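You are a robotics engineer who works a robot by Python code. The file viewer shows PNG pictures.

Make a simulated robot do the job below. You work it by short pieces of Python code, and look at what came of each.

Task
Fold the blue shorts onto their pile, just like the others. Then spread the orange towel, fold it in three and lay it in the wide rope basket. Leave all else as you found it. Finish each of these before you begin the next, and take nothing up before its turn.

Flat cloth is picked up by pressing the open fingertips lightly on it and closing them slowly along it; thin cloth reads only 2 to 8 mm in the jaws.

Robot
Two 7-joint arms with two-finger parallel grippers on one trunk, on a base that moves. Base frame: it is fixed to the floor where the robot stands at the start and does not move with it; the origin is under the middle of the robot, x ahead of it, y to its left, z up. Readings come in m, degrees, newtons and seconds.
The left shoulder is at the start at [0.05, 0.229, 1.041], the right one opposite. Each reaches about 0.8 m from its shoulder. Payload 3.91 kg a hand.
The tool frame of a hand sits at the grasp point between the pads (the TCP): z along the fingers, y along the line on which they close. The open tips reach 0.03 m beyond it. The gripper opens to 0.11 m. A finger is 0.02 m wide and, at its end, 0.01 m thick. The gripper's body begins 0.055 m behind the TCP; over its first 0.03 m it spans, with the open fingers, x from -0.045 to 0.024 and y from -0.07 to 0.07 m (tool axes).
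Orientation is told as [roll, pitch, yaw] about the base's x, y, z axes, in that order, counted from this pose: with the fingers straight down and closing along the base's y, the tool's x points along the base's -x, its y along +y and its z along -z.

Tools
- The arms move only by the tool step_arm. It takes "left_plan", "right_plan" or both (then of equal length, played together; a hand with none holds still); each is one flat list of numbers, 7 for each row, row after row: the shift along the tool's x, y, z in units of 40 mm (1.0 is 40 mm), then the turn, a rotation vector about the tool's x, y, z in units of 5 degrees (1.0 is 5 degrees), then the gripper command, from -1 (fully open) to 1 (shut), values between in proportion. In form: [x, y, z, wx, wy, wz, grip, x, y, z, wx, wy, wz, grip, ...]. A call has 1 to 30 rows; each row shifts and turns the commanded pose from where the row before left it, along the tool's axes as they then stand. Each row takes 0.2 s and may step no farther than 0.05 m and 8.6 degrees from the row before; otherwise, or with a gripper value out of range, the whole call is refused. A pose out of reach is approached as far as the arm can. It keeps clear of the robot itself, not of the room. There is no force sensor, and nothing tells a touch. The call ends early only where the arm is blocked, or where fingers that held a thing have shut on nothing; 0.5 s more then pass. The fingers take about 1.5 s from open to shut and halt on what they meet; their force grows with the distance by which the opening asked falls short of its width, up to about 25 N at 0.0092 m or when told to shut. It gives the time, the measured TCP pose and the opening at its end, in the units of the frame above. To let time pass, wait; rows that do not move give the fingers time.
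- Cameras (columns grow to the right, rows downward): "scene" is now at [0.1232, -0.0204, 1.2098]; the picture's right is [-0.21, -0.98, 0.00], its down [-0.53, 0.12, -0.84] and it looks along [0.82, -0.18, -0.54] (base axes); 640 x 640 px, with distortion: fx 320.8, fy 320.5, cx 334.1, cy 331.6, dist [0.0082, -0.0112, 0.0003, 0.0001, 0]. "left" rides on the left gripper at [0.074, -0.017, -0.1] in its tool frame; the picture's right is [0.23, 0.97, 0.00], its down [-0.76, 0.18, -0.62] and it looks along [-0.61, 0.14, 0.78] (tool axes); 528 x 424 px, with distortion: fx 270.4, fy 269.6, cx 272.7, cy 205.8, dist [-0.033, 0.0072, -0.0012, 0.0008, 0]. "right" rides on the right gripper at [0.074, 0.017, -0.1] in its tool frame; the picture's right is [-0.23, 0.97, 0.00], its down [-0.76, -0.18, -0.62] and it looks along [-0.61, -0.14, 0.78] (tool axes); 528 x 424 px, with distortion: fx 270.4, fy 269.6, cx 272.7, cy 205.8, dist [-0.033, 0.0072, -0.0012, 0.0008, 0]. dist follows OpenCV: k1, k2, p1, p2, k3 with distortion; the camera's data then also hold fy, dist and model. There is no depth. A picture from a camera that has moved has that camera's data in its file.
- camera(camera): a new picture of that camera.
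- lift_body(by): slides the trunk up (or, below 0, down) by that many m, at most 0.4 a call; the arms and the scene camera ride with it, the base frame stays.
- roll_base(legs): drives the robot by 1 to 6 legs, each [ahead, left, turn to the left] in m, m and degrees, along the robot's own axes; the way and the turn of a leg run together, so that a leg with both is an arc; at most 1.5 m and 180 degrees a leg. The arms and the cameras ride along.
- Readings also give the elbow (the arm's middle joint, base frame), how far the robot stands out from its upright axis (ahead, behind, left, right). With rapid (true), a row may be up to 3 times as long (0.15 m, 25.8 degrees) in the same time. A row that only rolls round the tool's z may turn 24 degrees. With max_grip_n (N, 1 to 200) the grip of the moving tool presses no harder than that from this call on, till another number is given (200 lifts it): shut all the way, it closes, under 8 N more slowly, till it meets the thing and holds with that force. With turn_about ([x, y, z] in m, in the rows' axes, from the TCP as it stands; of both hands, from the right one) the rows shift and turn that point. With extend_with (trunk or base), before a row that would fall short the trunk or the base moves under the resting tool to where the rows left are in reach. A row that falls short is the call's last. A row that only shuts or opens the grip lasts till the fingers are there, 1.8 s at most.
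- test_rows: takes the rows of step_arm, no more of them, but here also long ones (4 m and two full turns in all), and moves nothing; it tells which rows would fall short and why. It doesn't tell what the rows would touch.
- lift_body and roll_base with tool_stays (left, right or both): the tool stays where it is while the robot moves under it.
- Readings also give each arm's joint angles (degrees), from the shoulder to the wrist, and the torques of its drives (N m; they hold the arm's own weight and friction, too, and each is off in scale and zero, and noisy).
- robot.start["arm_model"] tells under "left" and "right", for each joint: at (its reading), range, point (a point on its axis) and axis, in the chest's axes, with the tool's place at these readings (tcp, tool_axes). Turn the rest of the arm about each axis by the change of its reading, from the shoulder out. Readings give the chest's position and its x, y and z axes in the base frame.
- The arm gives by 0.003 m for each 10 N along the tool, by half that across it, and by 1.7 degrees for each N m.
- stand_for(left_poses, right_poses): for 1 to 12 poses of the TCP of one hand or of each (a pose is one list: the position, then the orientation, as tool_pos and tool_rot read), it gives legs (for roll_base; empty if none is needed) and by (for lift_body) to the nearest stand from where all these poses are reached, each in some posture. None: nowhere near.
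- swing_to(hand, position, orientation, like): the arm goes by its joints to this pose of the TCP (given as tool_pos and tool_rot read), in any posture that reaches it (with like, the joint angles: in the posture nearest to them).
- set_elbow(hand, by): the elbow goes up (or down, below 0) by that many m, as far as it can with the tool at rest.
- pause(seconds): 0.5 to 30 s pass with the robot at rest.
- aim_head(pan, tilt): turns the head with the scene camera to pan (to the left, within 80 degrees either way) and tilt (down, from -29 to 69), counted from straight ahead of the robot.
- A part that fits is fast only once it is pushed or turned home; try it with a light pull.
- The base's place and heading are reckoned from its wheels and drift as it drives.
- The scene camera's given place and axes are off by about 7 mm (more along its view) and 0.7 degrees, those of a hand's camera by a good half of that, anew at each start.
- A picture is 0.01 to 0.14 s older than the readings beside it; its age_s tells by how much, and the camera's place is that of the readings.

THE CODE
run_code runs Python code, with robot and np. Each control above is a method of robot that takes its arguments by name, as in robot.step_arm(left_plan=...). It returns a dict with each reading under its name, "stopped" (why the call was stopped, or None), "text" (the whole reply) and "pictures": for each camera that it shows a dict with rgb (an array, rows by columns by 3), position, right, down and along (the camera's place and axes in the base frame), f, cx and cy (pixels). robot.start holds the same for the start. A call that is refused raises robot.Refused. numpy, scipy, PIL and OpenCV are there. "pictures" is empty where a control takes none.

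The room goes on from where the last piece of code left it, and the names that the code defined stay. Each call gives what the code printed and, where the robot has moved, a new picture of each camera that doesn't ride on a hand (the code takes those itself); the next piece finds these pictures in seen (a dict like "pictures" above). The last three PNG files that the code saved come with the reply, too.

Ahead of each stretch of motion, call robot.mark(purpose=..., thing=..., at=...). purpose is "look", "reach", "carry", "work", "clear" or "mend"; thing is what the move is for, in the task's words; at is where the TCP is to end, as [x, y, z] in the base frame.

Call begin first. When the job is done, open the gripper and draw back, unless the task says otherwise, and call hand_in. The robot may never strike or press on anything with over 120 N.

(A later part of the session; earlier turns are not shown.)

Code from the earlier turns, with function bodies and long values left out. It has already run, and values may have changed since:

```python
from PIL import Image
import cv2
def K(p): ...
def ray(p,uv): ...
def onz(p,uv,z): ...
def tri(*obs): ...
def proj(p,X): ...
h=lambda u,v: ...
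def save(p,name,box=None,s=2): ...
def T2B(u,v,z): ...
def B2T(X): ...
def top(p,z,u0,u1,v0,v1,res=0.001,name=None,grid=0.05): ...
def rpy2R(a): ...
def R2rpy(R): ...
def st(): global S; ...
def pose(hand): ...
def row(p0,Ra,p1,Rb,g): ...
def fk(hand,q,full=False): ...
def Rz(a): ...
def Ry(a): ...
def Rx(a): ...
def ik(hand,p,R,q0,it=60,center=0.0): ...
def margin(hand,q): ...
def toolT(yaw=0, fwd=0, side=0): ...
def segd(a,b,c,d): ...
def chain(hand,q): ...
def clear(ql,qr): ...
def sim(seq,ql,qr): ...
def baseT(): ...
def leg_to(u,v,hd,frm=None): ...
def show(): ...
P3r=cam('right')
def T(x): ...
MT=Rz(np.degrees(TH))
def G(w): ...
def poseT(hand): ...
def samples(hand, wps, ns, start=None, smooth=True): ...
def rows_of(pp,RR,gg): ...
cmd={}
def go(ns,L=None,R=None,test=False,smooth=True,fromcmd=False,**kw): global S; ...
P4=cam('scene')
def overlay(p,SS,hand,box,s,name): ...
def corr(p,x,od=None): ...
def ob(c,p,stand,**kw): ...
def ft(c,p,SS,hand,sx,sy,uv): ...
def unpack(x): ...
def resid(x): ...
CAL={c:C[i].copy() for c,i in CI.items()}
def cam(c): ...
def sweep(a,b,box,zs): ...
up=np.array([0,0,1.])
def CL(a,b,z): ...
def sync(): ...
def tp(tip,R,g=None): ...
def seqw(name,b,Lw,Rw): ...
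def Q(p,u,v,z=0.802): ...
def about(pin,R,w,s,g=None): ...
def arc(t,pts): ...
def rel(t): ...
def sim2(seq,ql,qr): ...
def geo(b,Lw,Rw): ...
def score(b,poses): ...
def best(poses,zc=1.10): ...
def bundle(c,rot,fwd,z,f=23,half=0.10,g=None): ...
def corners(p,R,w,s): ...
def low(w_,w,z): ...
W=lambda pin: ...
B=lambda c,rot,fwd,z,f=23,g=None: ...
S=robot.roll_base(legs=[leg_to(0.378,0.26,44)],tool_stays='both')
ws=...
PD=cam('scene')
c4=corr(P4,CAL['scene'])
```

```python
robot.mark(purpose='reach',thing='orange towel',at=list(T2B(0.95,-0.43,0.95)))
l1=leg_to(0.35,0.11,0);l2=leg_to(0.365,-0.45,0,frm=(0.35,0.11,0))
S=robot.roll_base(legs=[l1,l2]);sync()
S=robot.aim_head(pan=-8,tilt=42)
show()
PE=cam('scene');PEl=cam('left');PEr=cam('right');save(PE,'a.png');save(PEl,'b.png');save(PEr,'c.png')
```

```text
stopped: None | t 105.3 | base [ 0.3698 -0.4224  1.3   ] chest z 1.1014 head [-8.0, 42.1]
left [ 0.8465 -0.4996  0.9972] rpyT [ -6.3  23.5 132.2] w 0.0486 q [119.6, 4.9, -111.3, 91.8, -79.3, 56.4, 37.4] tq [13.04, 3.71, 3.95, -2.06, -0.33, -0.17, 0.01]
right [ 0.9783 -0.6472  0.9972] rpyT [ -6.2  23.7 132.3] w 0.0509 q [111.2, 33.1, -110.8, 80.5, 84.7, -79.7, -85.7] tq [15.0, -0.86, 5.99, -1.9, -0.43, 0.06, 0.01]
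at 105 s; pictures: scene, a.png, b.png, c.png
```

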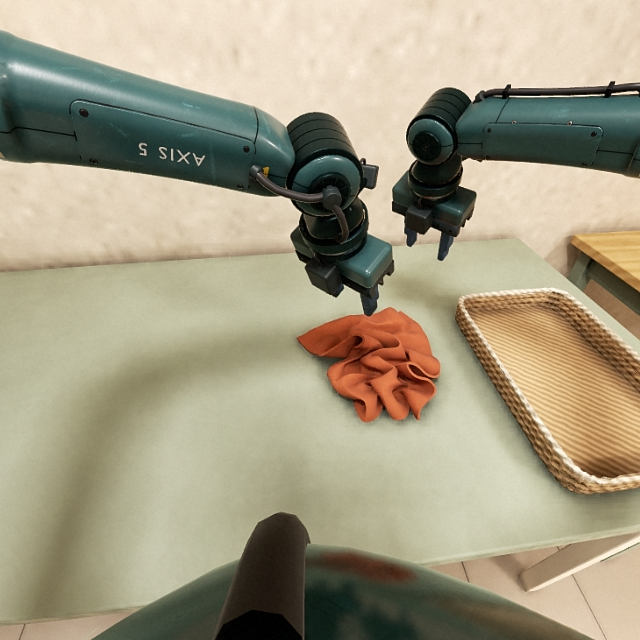

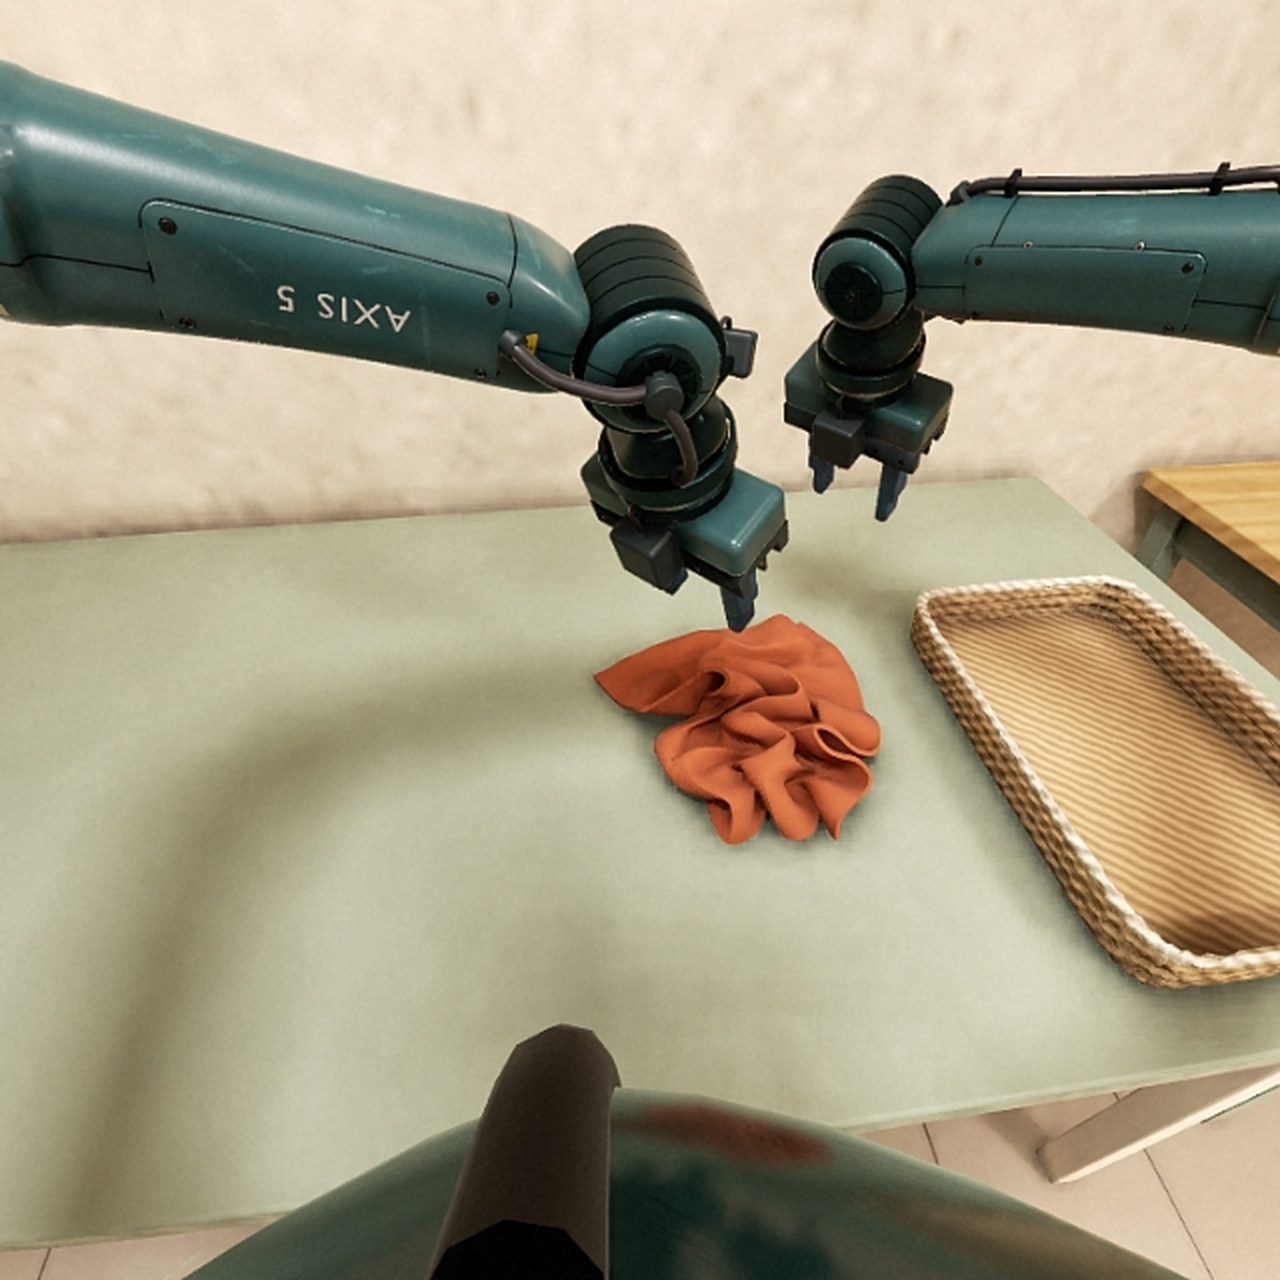

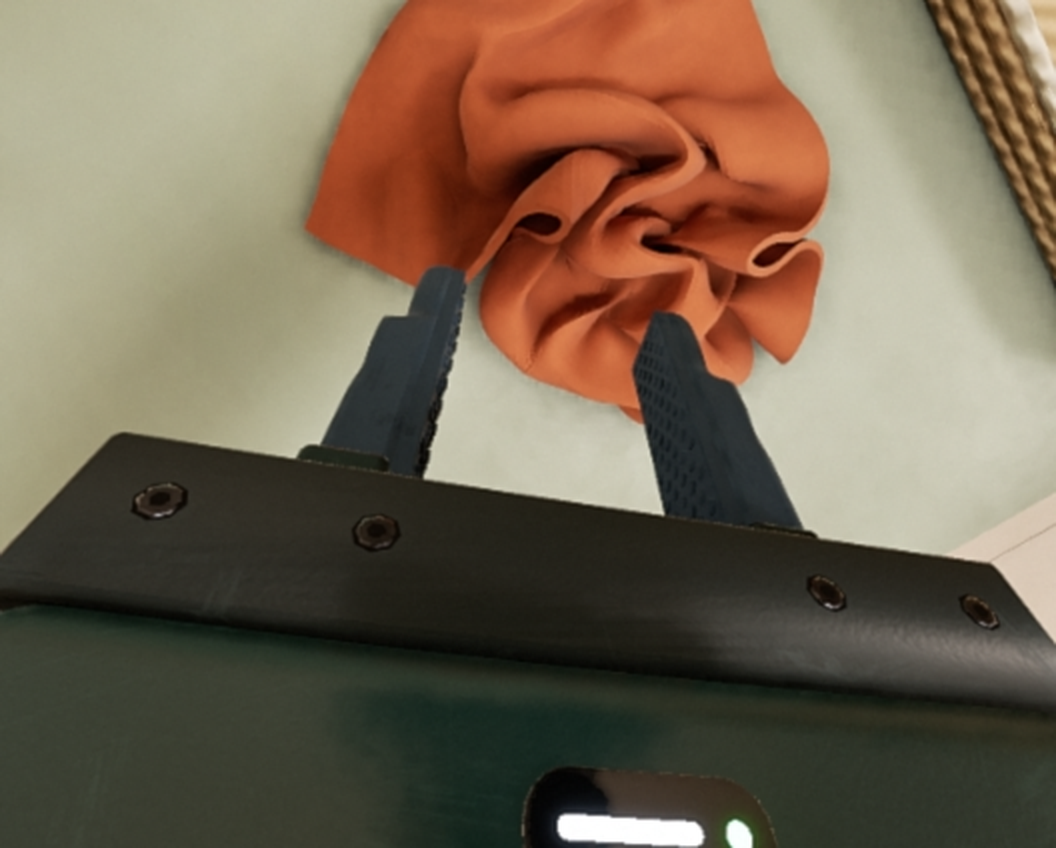

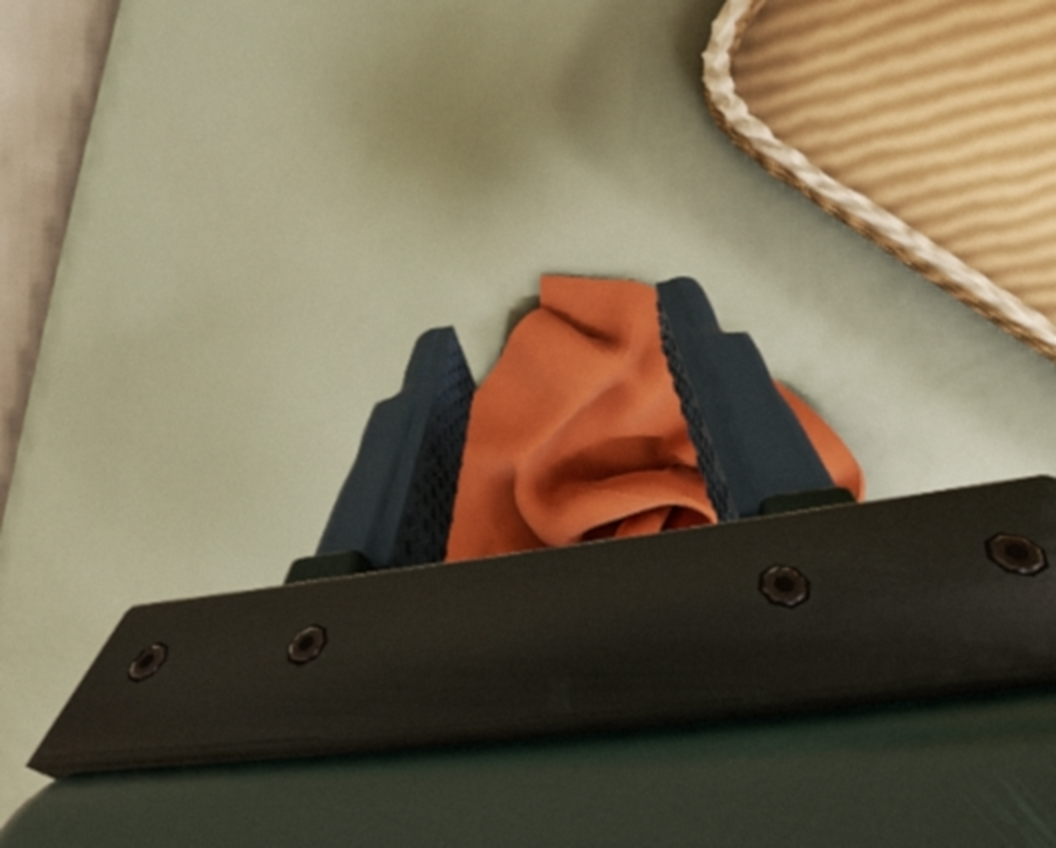

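```python
top(PE,0.801,0.55,1.15,-1.1,-0.3,0.0007,'a.png');top(PEl,0.801,0.75,1.1,-0.75,-0.35,0.0004,'b.png');top(PEr,0.801,0.9,1.15,-0.75,-0.45,0.0003,'c.png');
print('A',T(tri((PE,h(594,677)),(PEl,h(305,229)))),'B',T(tri((PE,h(802,622)),(PEr,h(541,275)))),'C',T(tri((PE,h(838,840)),(PEl,h(786,364)))))
```

```text
A (array([ 0.9657, -0.4117,  0.7997]), [0.0009, 0.0009]) B (array([ 1.0267, -0.6417,  0.8005]), [0.0006, 0.0006]) C (array([ 0.7519, -0.5971,  0.8059]), [0.0014, 0.0014])
at 105 s; pictures: a.png, b.png, c.png
```

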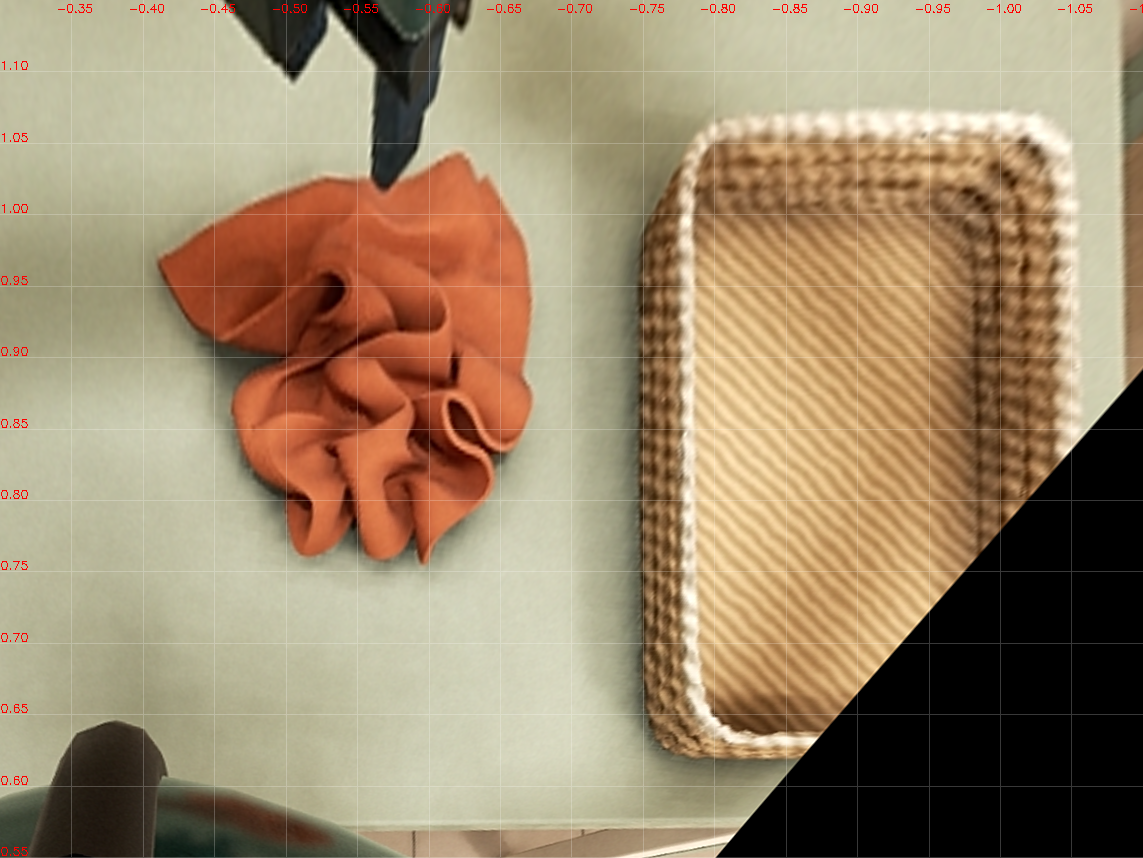

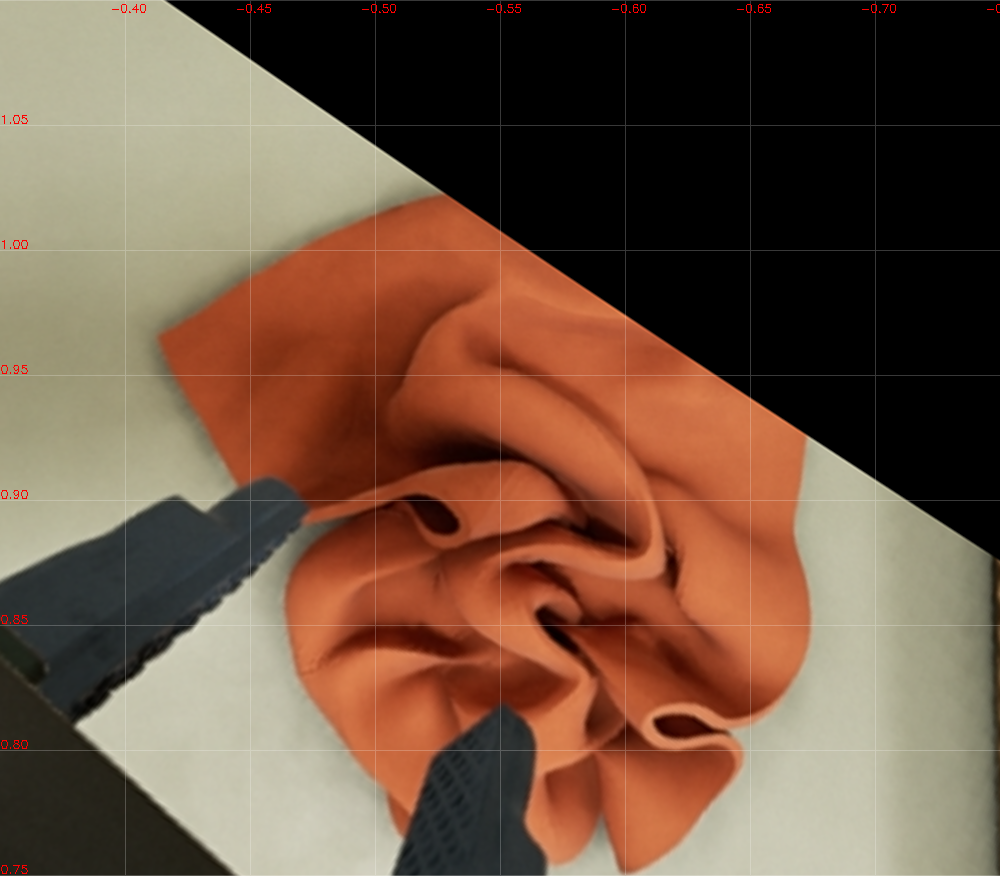

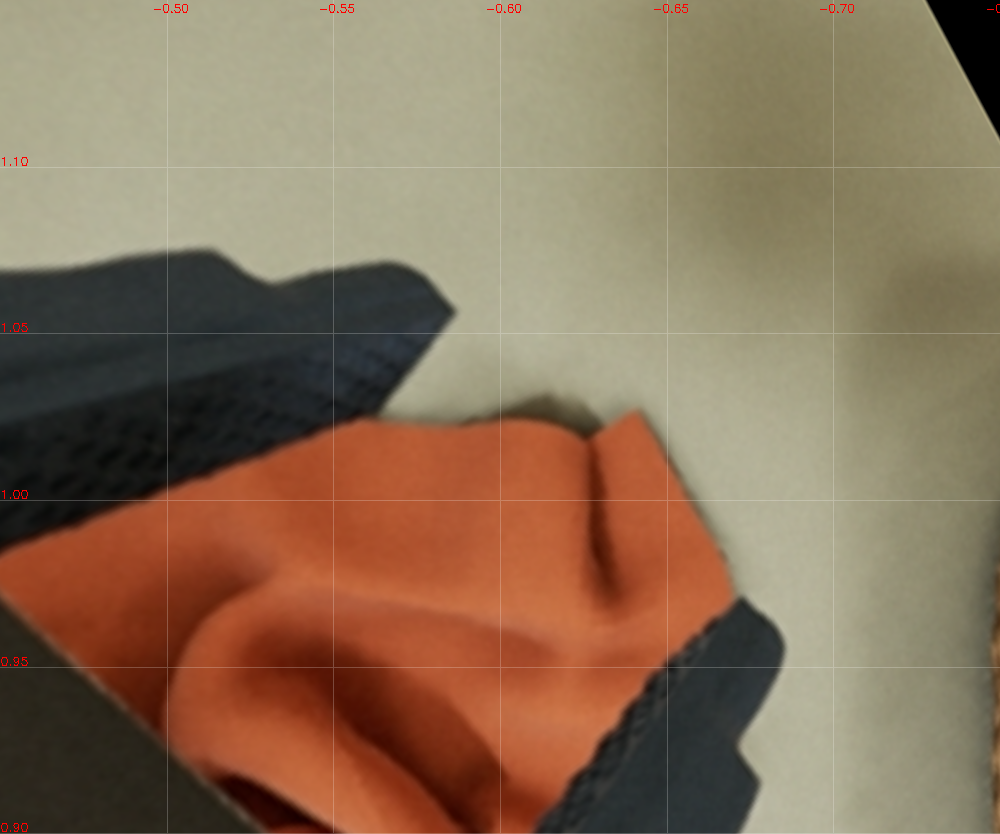

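```python
def RA(f): return Rz(30)@toolT(90,f,-12)
def RB(f): return Rz(28)@toolT(90,f,-10)
pinA=np.array([0.945,-0.445,0.80]);pinB=np.array([0.990,-0.647,0.80])
wA=low(about(pinA,RA(-2),0.052,1),0.052,0.7965);wB=low(about(pinB,RB(-2),0.052,1),0.052,0.7965)
robot.mark(purpose='reach',thing='orange towel',at=list(MT@wA[0]))
ok=go([6,4],L=[(wA[0]+up*0.11+np.array([-0.02,0,0]),wA[1],wA[2]),(wA[0]+up*0.045,wA[1],wA[2])],R=[(wB[0]+up*0.11,wB[1],wB[2]),(wB[0]+up*0.045,wB[1],wB[2])],fromcmd=True)
show()
pl=cam('left');pr=cam('right')
def mark_pts(p,pts,name,s=2):
    im=np.array(Image.fromarray(p['rgb']).resize((p['rgb'].shape[1]*s,p['rgb'].shape[0]*s),Image.LANCZOS))
    for uv in proj(p,[MT@np.array(x) for x in pts]): cv2.circle(im,(int(uv[0]*s+s/2),int(uv[1]*s+s/2)),3,(0,255,0),-1)
    Image.fromarray(im).save(name)
mark_pts(pl,list(corners(wA[0],wA[1],0.052,1))+list(corners(wA[0],wA[1],0.052,-1)),'a.png')
mark_pts(pr,list(corners(wB[0],wB[1],0.052,1))+list(corners(wB[0],wB[1],0.052,-1)),'b.png')
```

```text
stopped: None | t 107.8 | base [ 0.3698 -0.4224  1.3   ] chest z 1.1013 head [-8.0, 42.1]
left [ 0.9652 -0.4257  0.8737] rpyT [  2.2  12.  119.8] w 0.0515 q [93.9, 2.2, -109.1, 50.1, -68.7, 67.3, -17.9] tq [16.52, 1.22, 3.51, -1.0, 0.05, -0.14, -0.07]
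right [ 1.0113 -0.6295  0.8739] rpyT [  1.9  10.3 118.3] w 0.0509 q [93.4, 16.9, -109.8, 45.8, 95.3, -81.1, -88.2] tq [17.31, -0.14, 4.42, -1.63, -0.2, 0.04, -0.07]
at 108 s; pictures: scene, a.png, b.png
```

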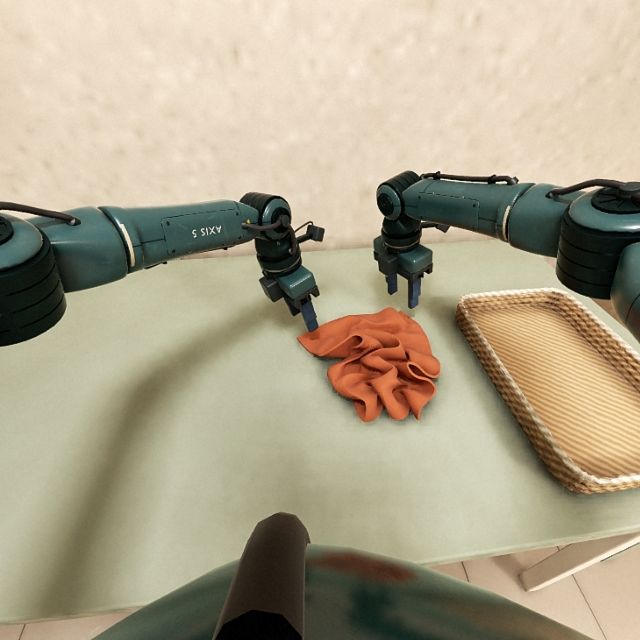

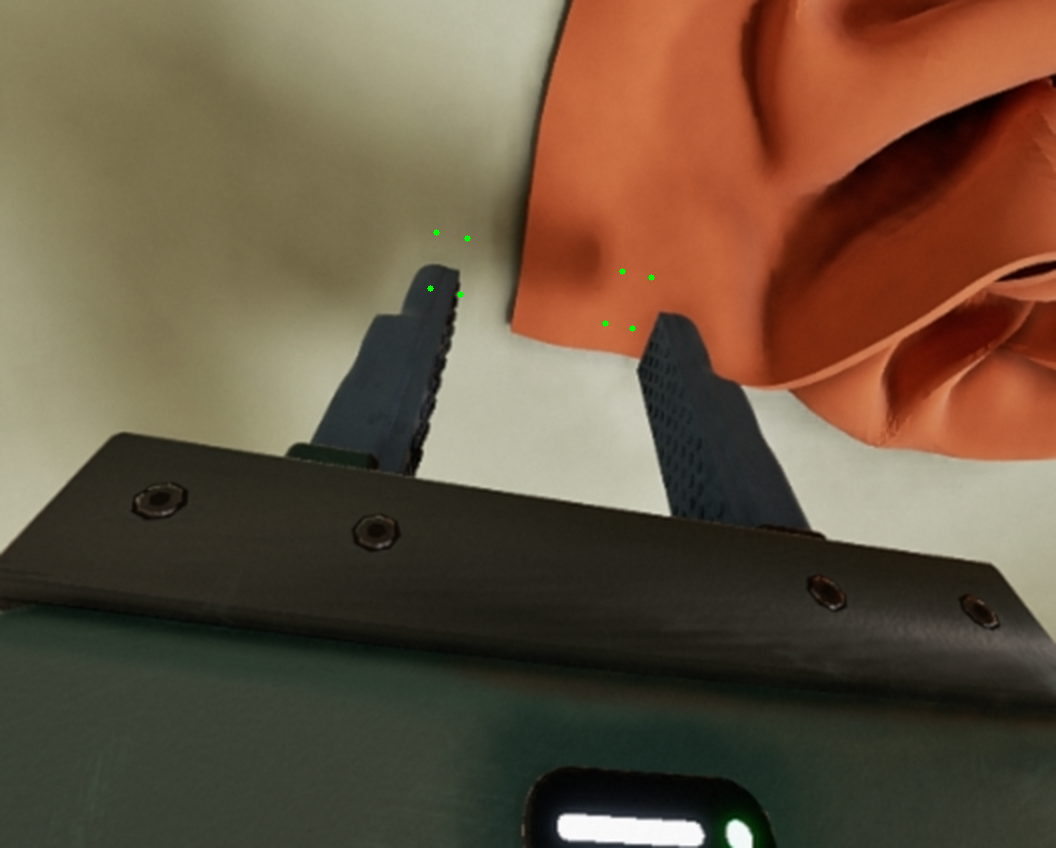

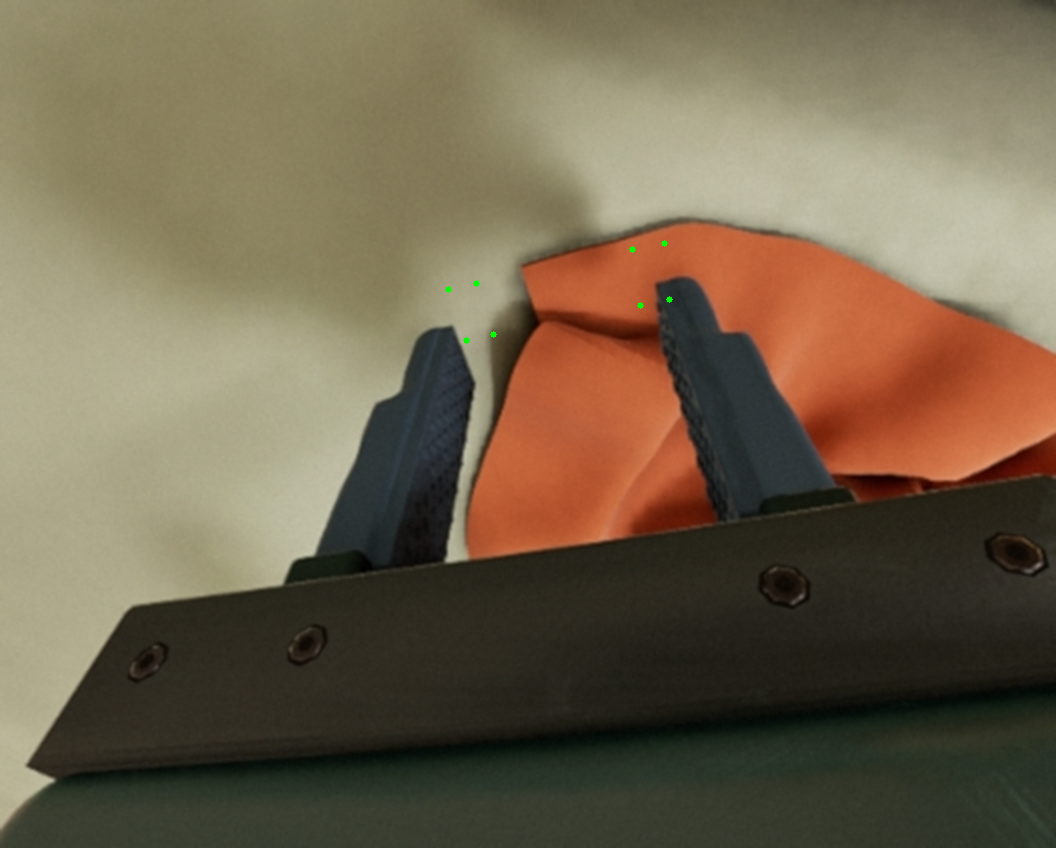

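```python
wA=low(wA,0.052,0.7955);wB=low(wB,0.052,0.7955)
go([5],L=[wA],R=[wB],fromcmd=True)
show();print(wA[0],wB[0])
```

```text
stopped: None | t 109.3 | base [ 0.3698 -0.4224  1.3   ] chest z 1.1015 head [-8.0, 42.1]
left [ 0.9652 -0.4261  0.8303] rpyT [  2.3  12.1 119.9] w 0.0515 q [89.1, 1.0, -110.1, 47.2, -70.3, 63.9, -19.3] tq [14.56, 1.32, 2.71, -0.17, 0.05, 0.05, -0.09]
right [ 1.011  -0.6297  0.8301] rpyT [  1.9  10.3 118.3] w 0.0509 q [88.5, 15.7, -109.4, 43.0, 93.2, -77.5, -88.6] tq [15.18, -0.26, 3.49, -1.19, 0.06, -0.05, -0.03]
[ 0.9654 -0.4262  0.8281] [ 1.0115 -0.6299  0.828 ]
at 109 s; pictures: scene
```

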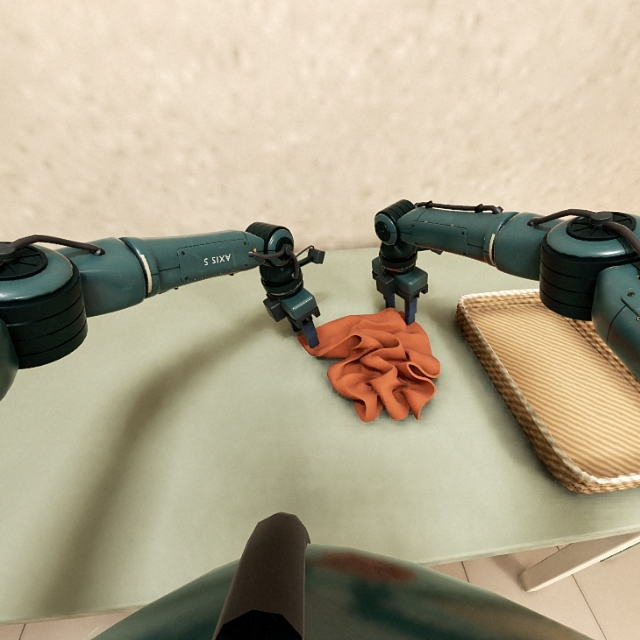

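```python
def pinch_path(hand,Rf,s,w0,f1,f2,dz=-0.0005):
    pin=cmd[hand][0]+cmd[hand][1]@np.array([0,s*w0/2,0.03])+up*dz
    return [about(pin,Rf(f1),0.038,s),about(pin,Rf(f2),0.02,s),about(pin+up*0.0005,Rf(f2),0.005,s,1),(None,None,1)]
go([3,3,4,2],L=pinch_path('left',RA,1,0.052,-3,-4),R=pinch_path('right',RB,1,0.052,-3,-4),fromcmd=True,smooth=False)
show()
save(cam('left'),'a.png');save(cam('right'),'b.png')
```

```text
stopped: None | t 111.8 | base [ 0.3698 -0.4224  1.3   ] chest z 1.1012 head [-8.0, 42.1]
left [ 0.9469 -0.437   0.831 ] rpyT [  3.7  12.3 119.9] w 0.0064 q [90.0, 2.2, -110.1, 52.8, -70.4, 63.1, -15.6] tq [14.9, 0.63, 2.88, -0.02, 0.32, 0.0, -0.1]
right [ 0.9917 -0.6392  0.8307] rpyT [  3.8   9.9 117.9] w 0.0064 q [89.6, 19.9, -109.6, 50.6, 92.6, -79.2, -84.9] tq [15.03, 0.9, 3.62, -1.25, -0.13, -0.27, -0.04]
at 112 s; pictures: scene, a.png, b.png
```

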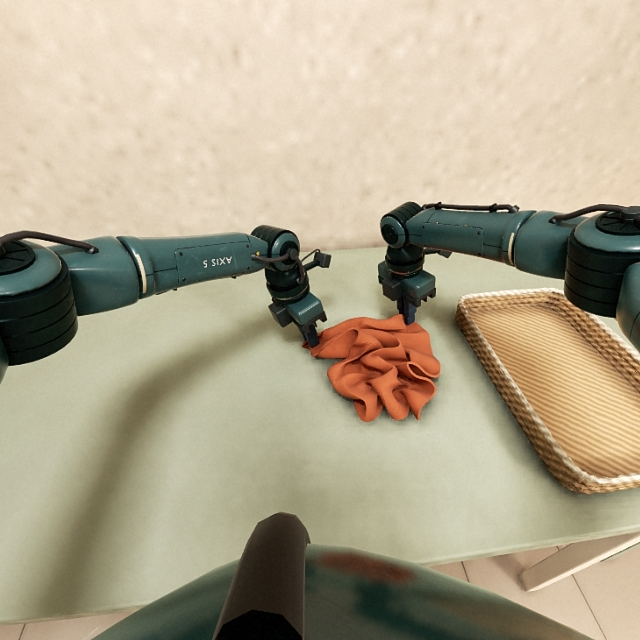

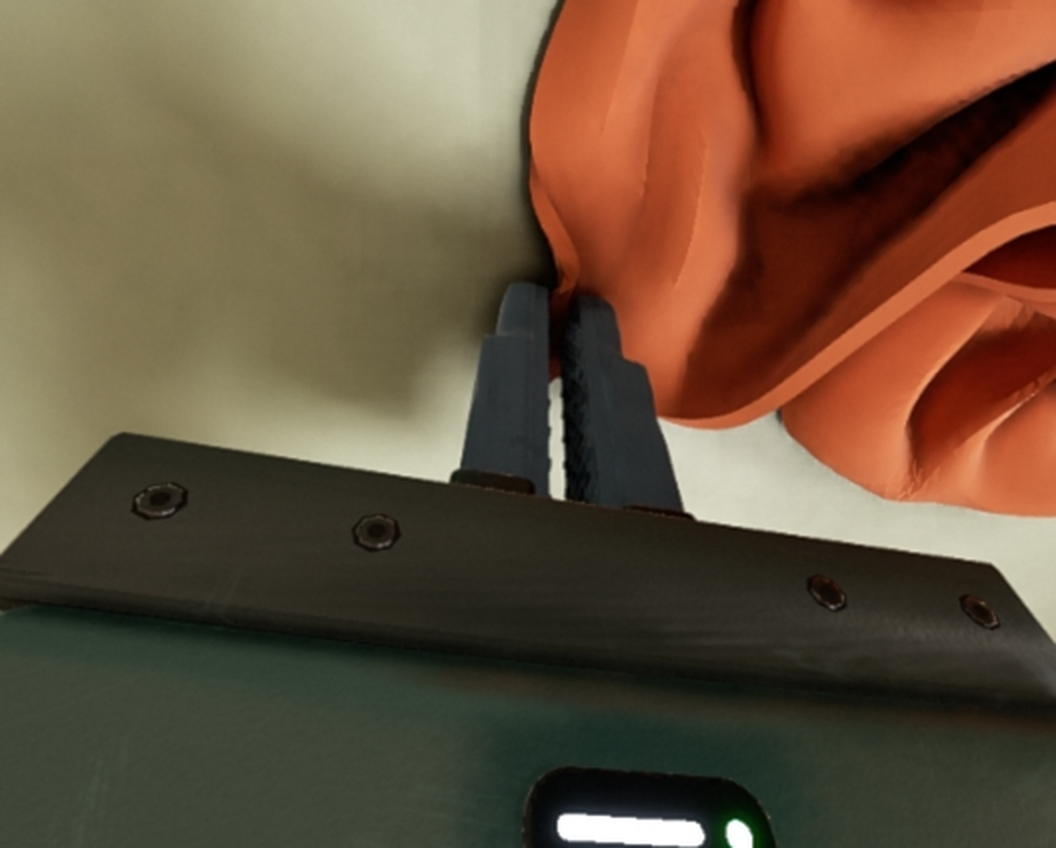

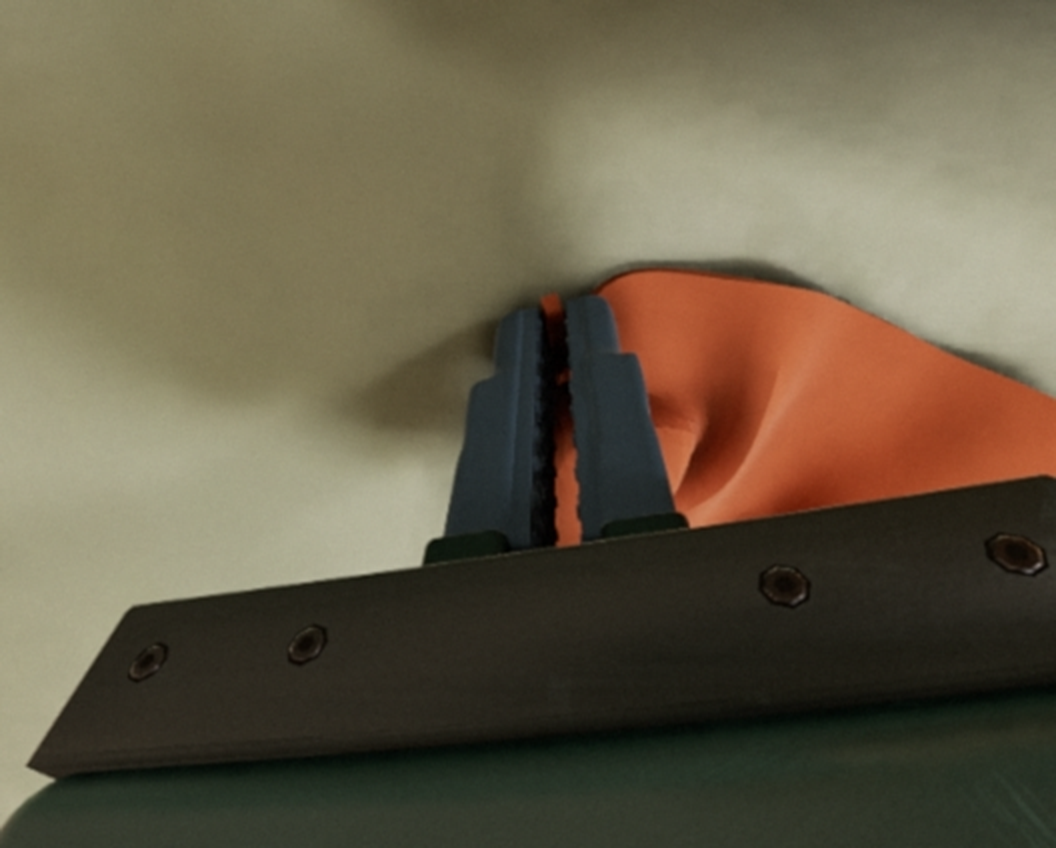

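```python
robot.mark(purpose='work',thing='orange towel',at=list(T2B(1.08,-0.53,1.30)))
go([3,4],L=[tp([0.948,-0.44,0.84],RA(0)),tp([0.965,-0.41,0.95],Rz(15)@toolT(90,15,-8))],R=[tp([0.99,-0.642,0.84],RB(0)),tp([0.985,-0.618,0.95],Rz(14)@toolT(90,15,-3))],fromcmd=True)
show()
save(cam('left'),'a.png');save(cam('right'),'b.png');save(cam('scene'),'c.png',(220,150,520,450),4)
```

```text
stopped: None | t 113.7 | base [ 0.3698 -0.4224  1.3   ] chest z 1.1013 head [-8.0, 42.1]
left [ 0.9563 -0.4077  0.9787] rpyT [-14.8   7.8 105. ] w 0.0058 q [110.0, 7.3, -111.9, 67.9, -75.9, 68.4, -17.4] tq [16.42, 3.17, 4.23, -1.8, -0.23, -0.11, -0.04]
right [ 0.9766 -0.6182  0.9791] rpyT [-15.    3.2 103.9] w 0.0035 q [106.0, 34.1, -104.8, 76.7, 94.1, -76.0, -61.0] tq [15.2, 0.27, 6.52, -1.53, -0.14, 0.3, -0.01]
at 114 s; pictures: scene, a.png, b.png, c.png
```

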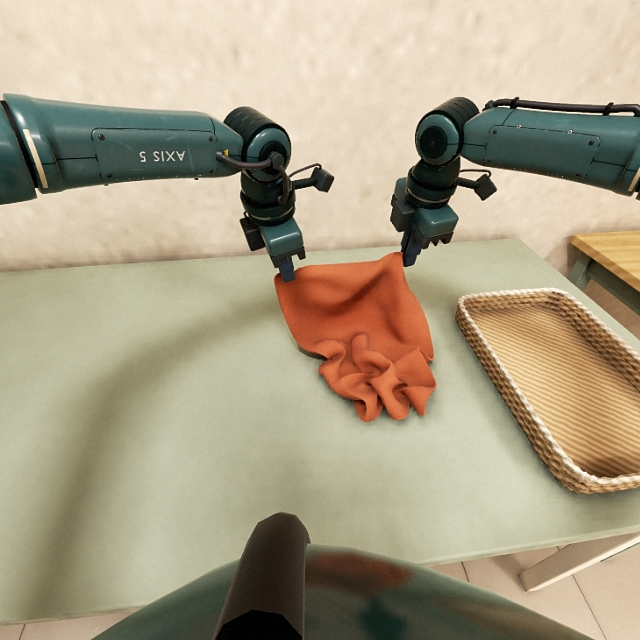

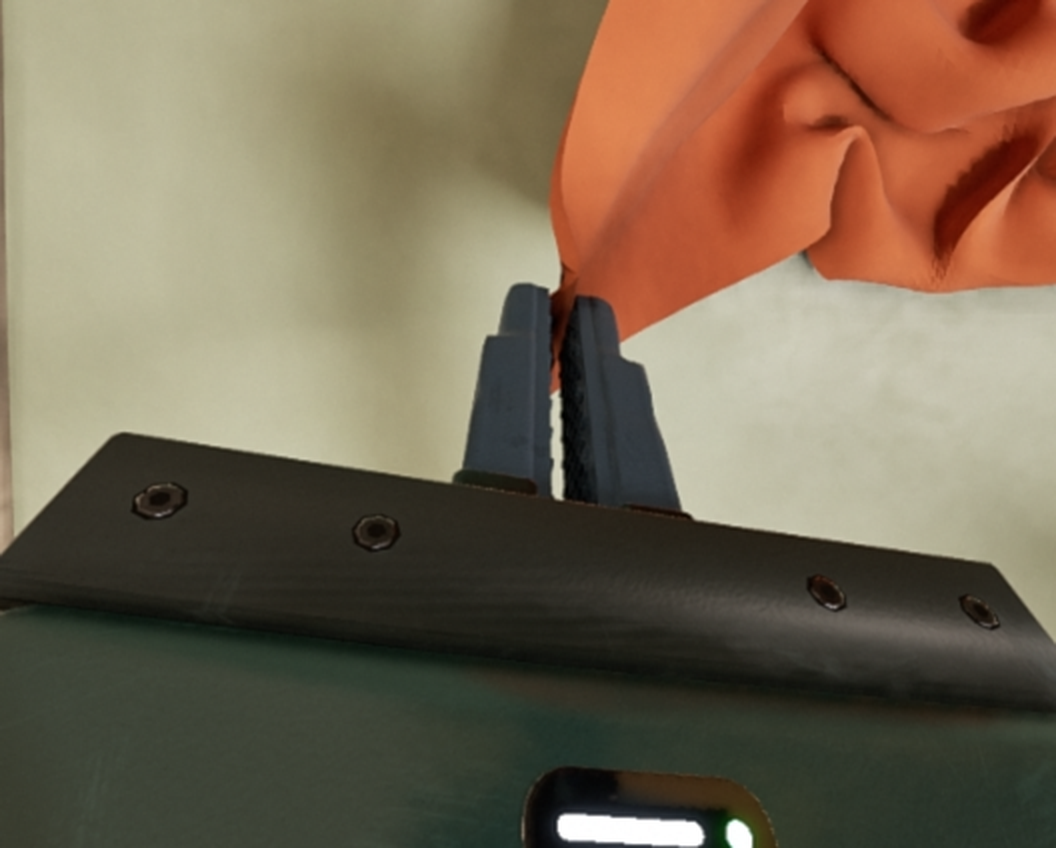

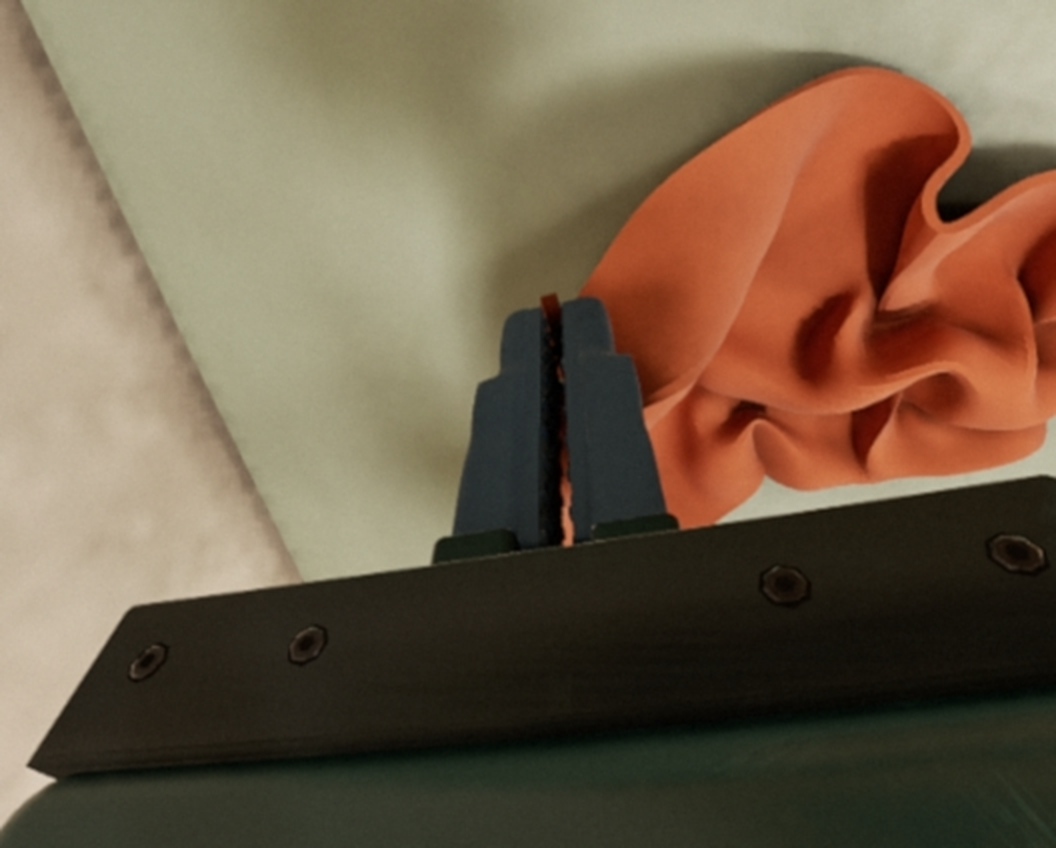

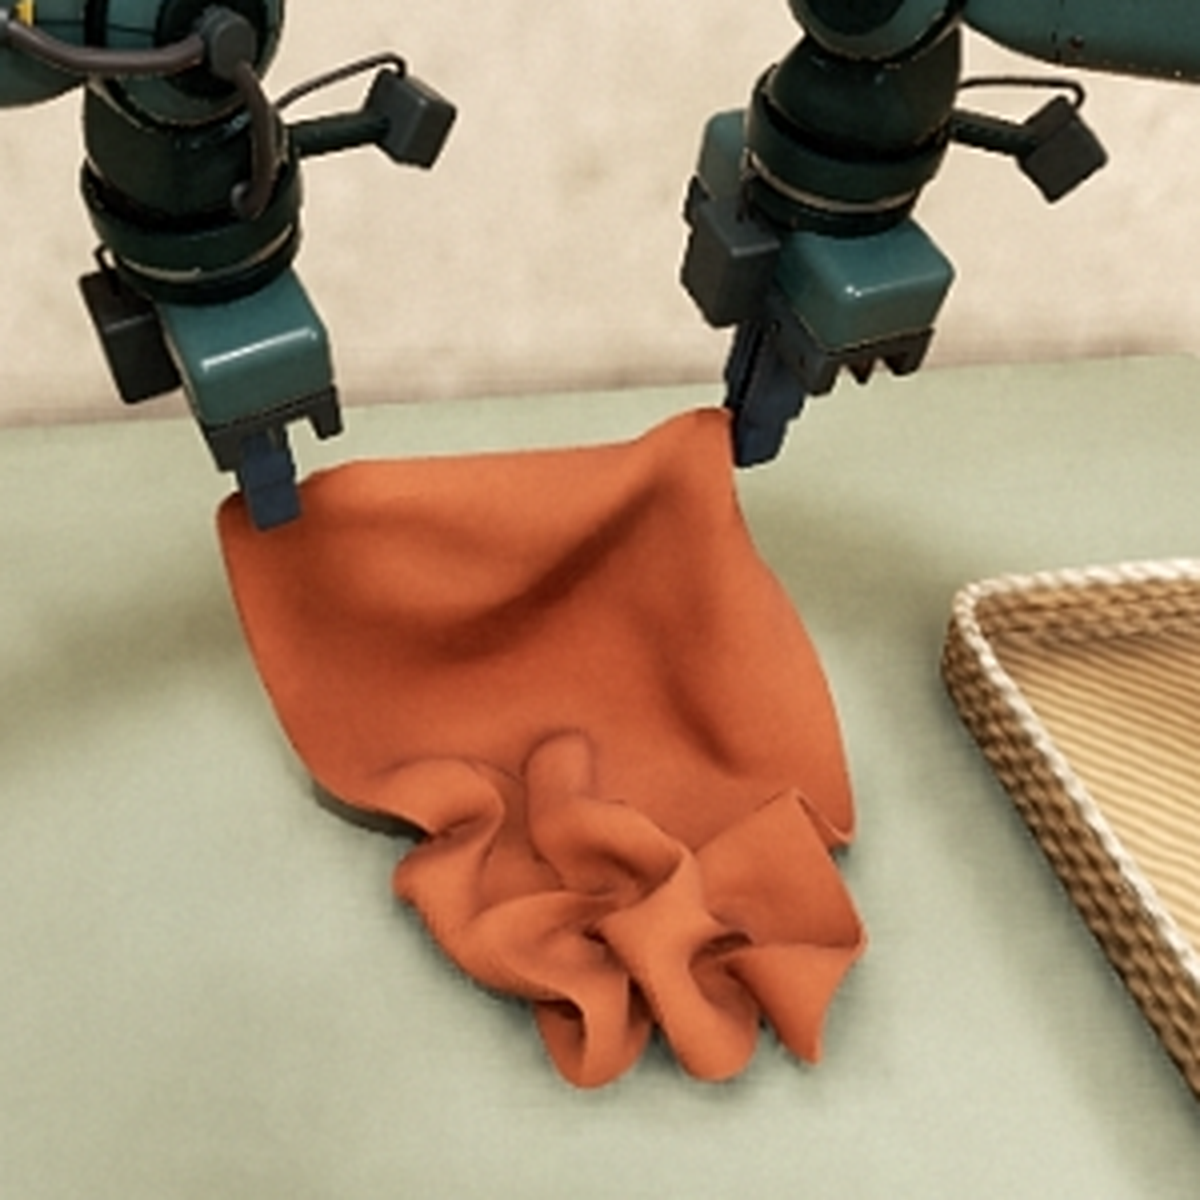

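```python
S=robot.lift_body(by=0.17);sync()
RL=lambda f:toolT(90,f,-8)
RR_=lambda f:toolT(90,f,4)
go([8],L=[tp([1.0,-0.33,1.29],RL(35))],R=[tp([1.0,-0.565,1.29],RR_(35))],fromcmd=True)
S=robot.aim_head(pan=-2,tilt=36)
show()
PF=cam('scene');save(PF,'a.png',(170,100,520,480),3);save(cam('left'),'b.png',s=1.5);save(cam('right'),'c.png',s=1.5)
```

```text
stopped: None | t 121.1 | base [ 0.3698 -0.4224  1.3   ] chest z 1.2718 head [-2.0, 36.0]
left [ 0.9829 -0.3269  1.315 ] rpyT [-34.9   8.2  89.7] w 0.0022 q [123.6, 21.8, -106.7, 74.6, -81.6, 67.1, -35.8] tq [14.49, 1.26, 3.97, -2.09, -0.59, -0.18, -0.05]
right [ 0.9818 -0.5655  1.315 ] rpyT [-35.3  -4.   90. ] w 0.0035 q [120.2, 31.1, -99.8, 80.2, 89.3, -75.1, -37.2] tq [14.7, -0.05, 5.97, -2.63, -0.66, 0.26, 0.01]
at 122 s; pictures: scene, a.png, b.png, c.png
```

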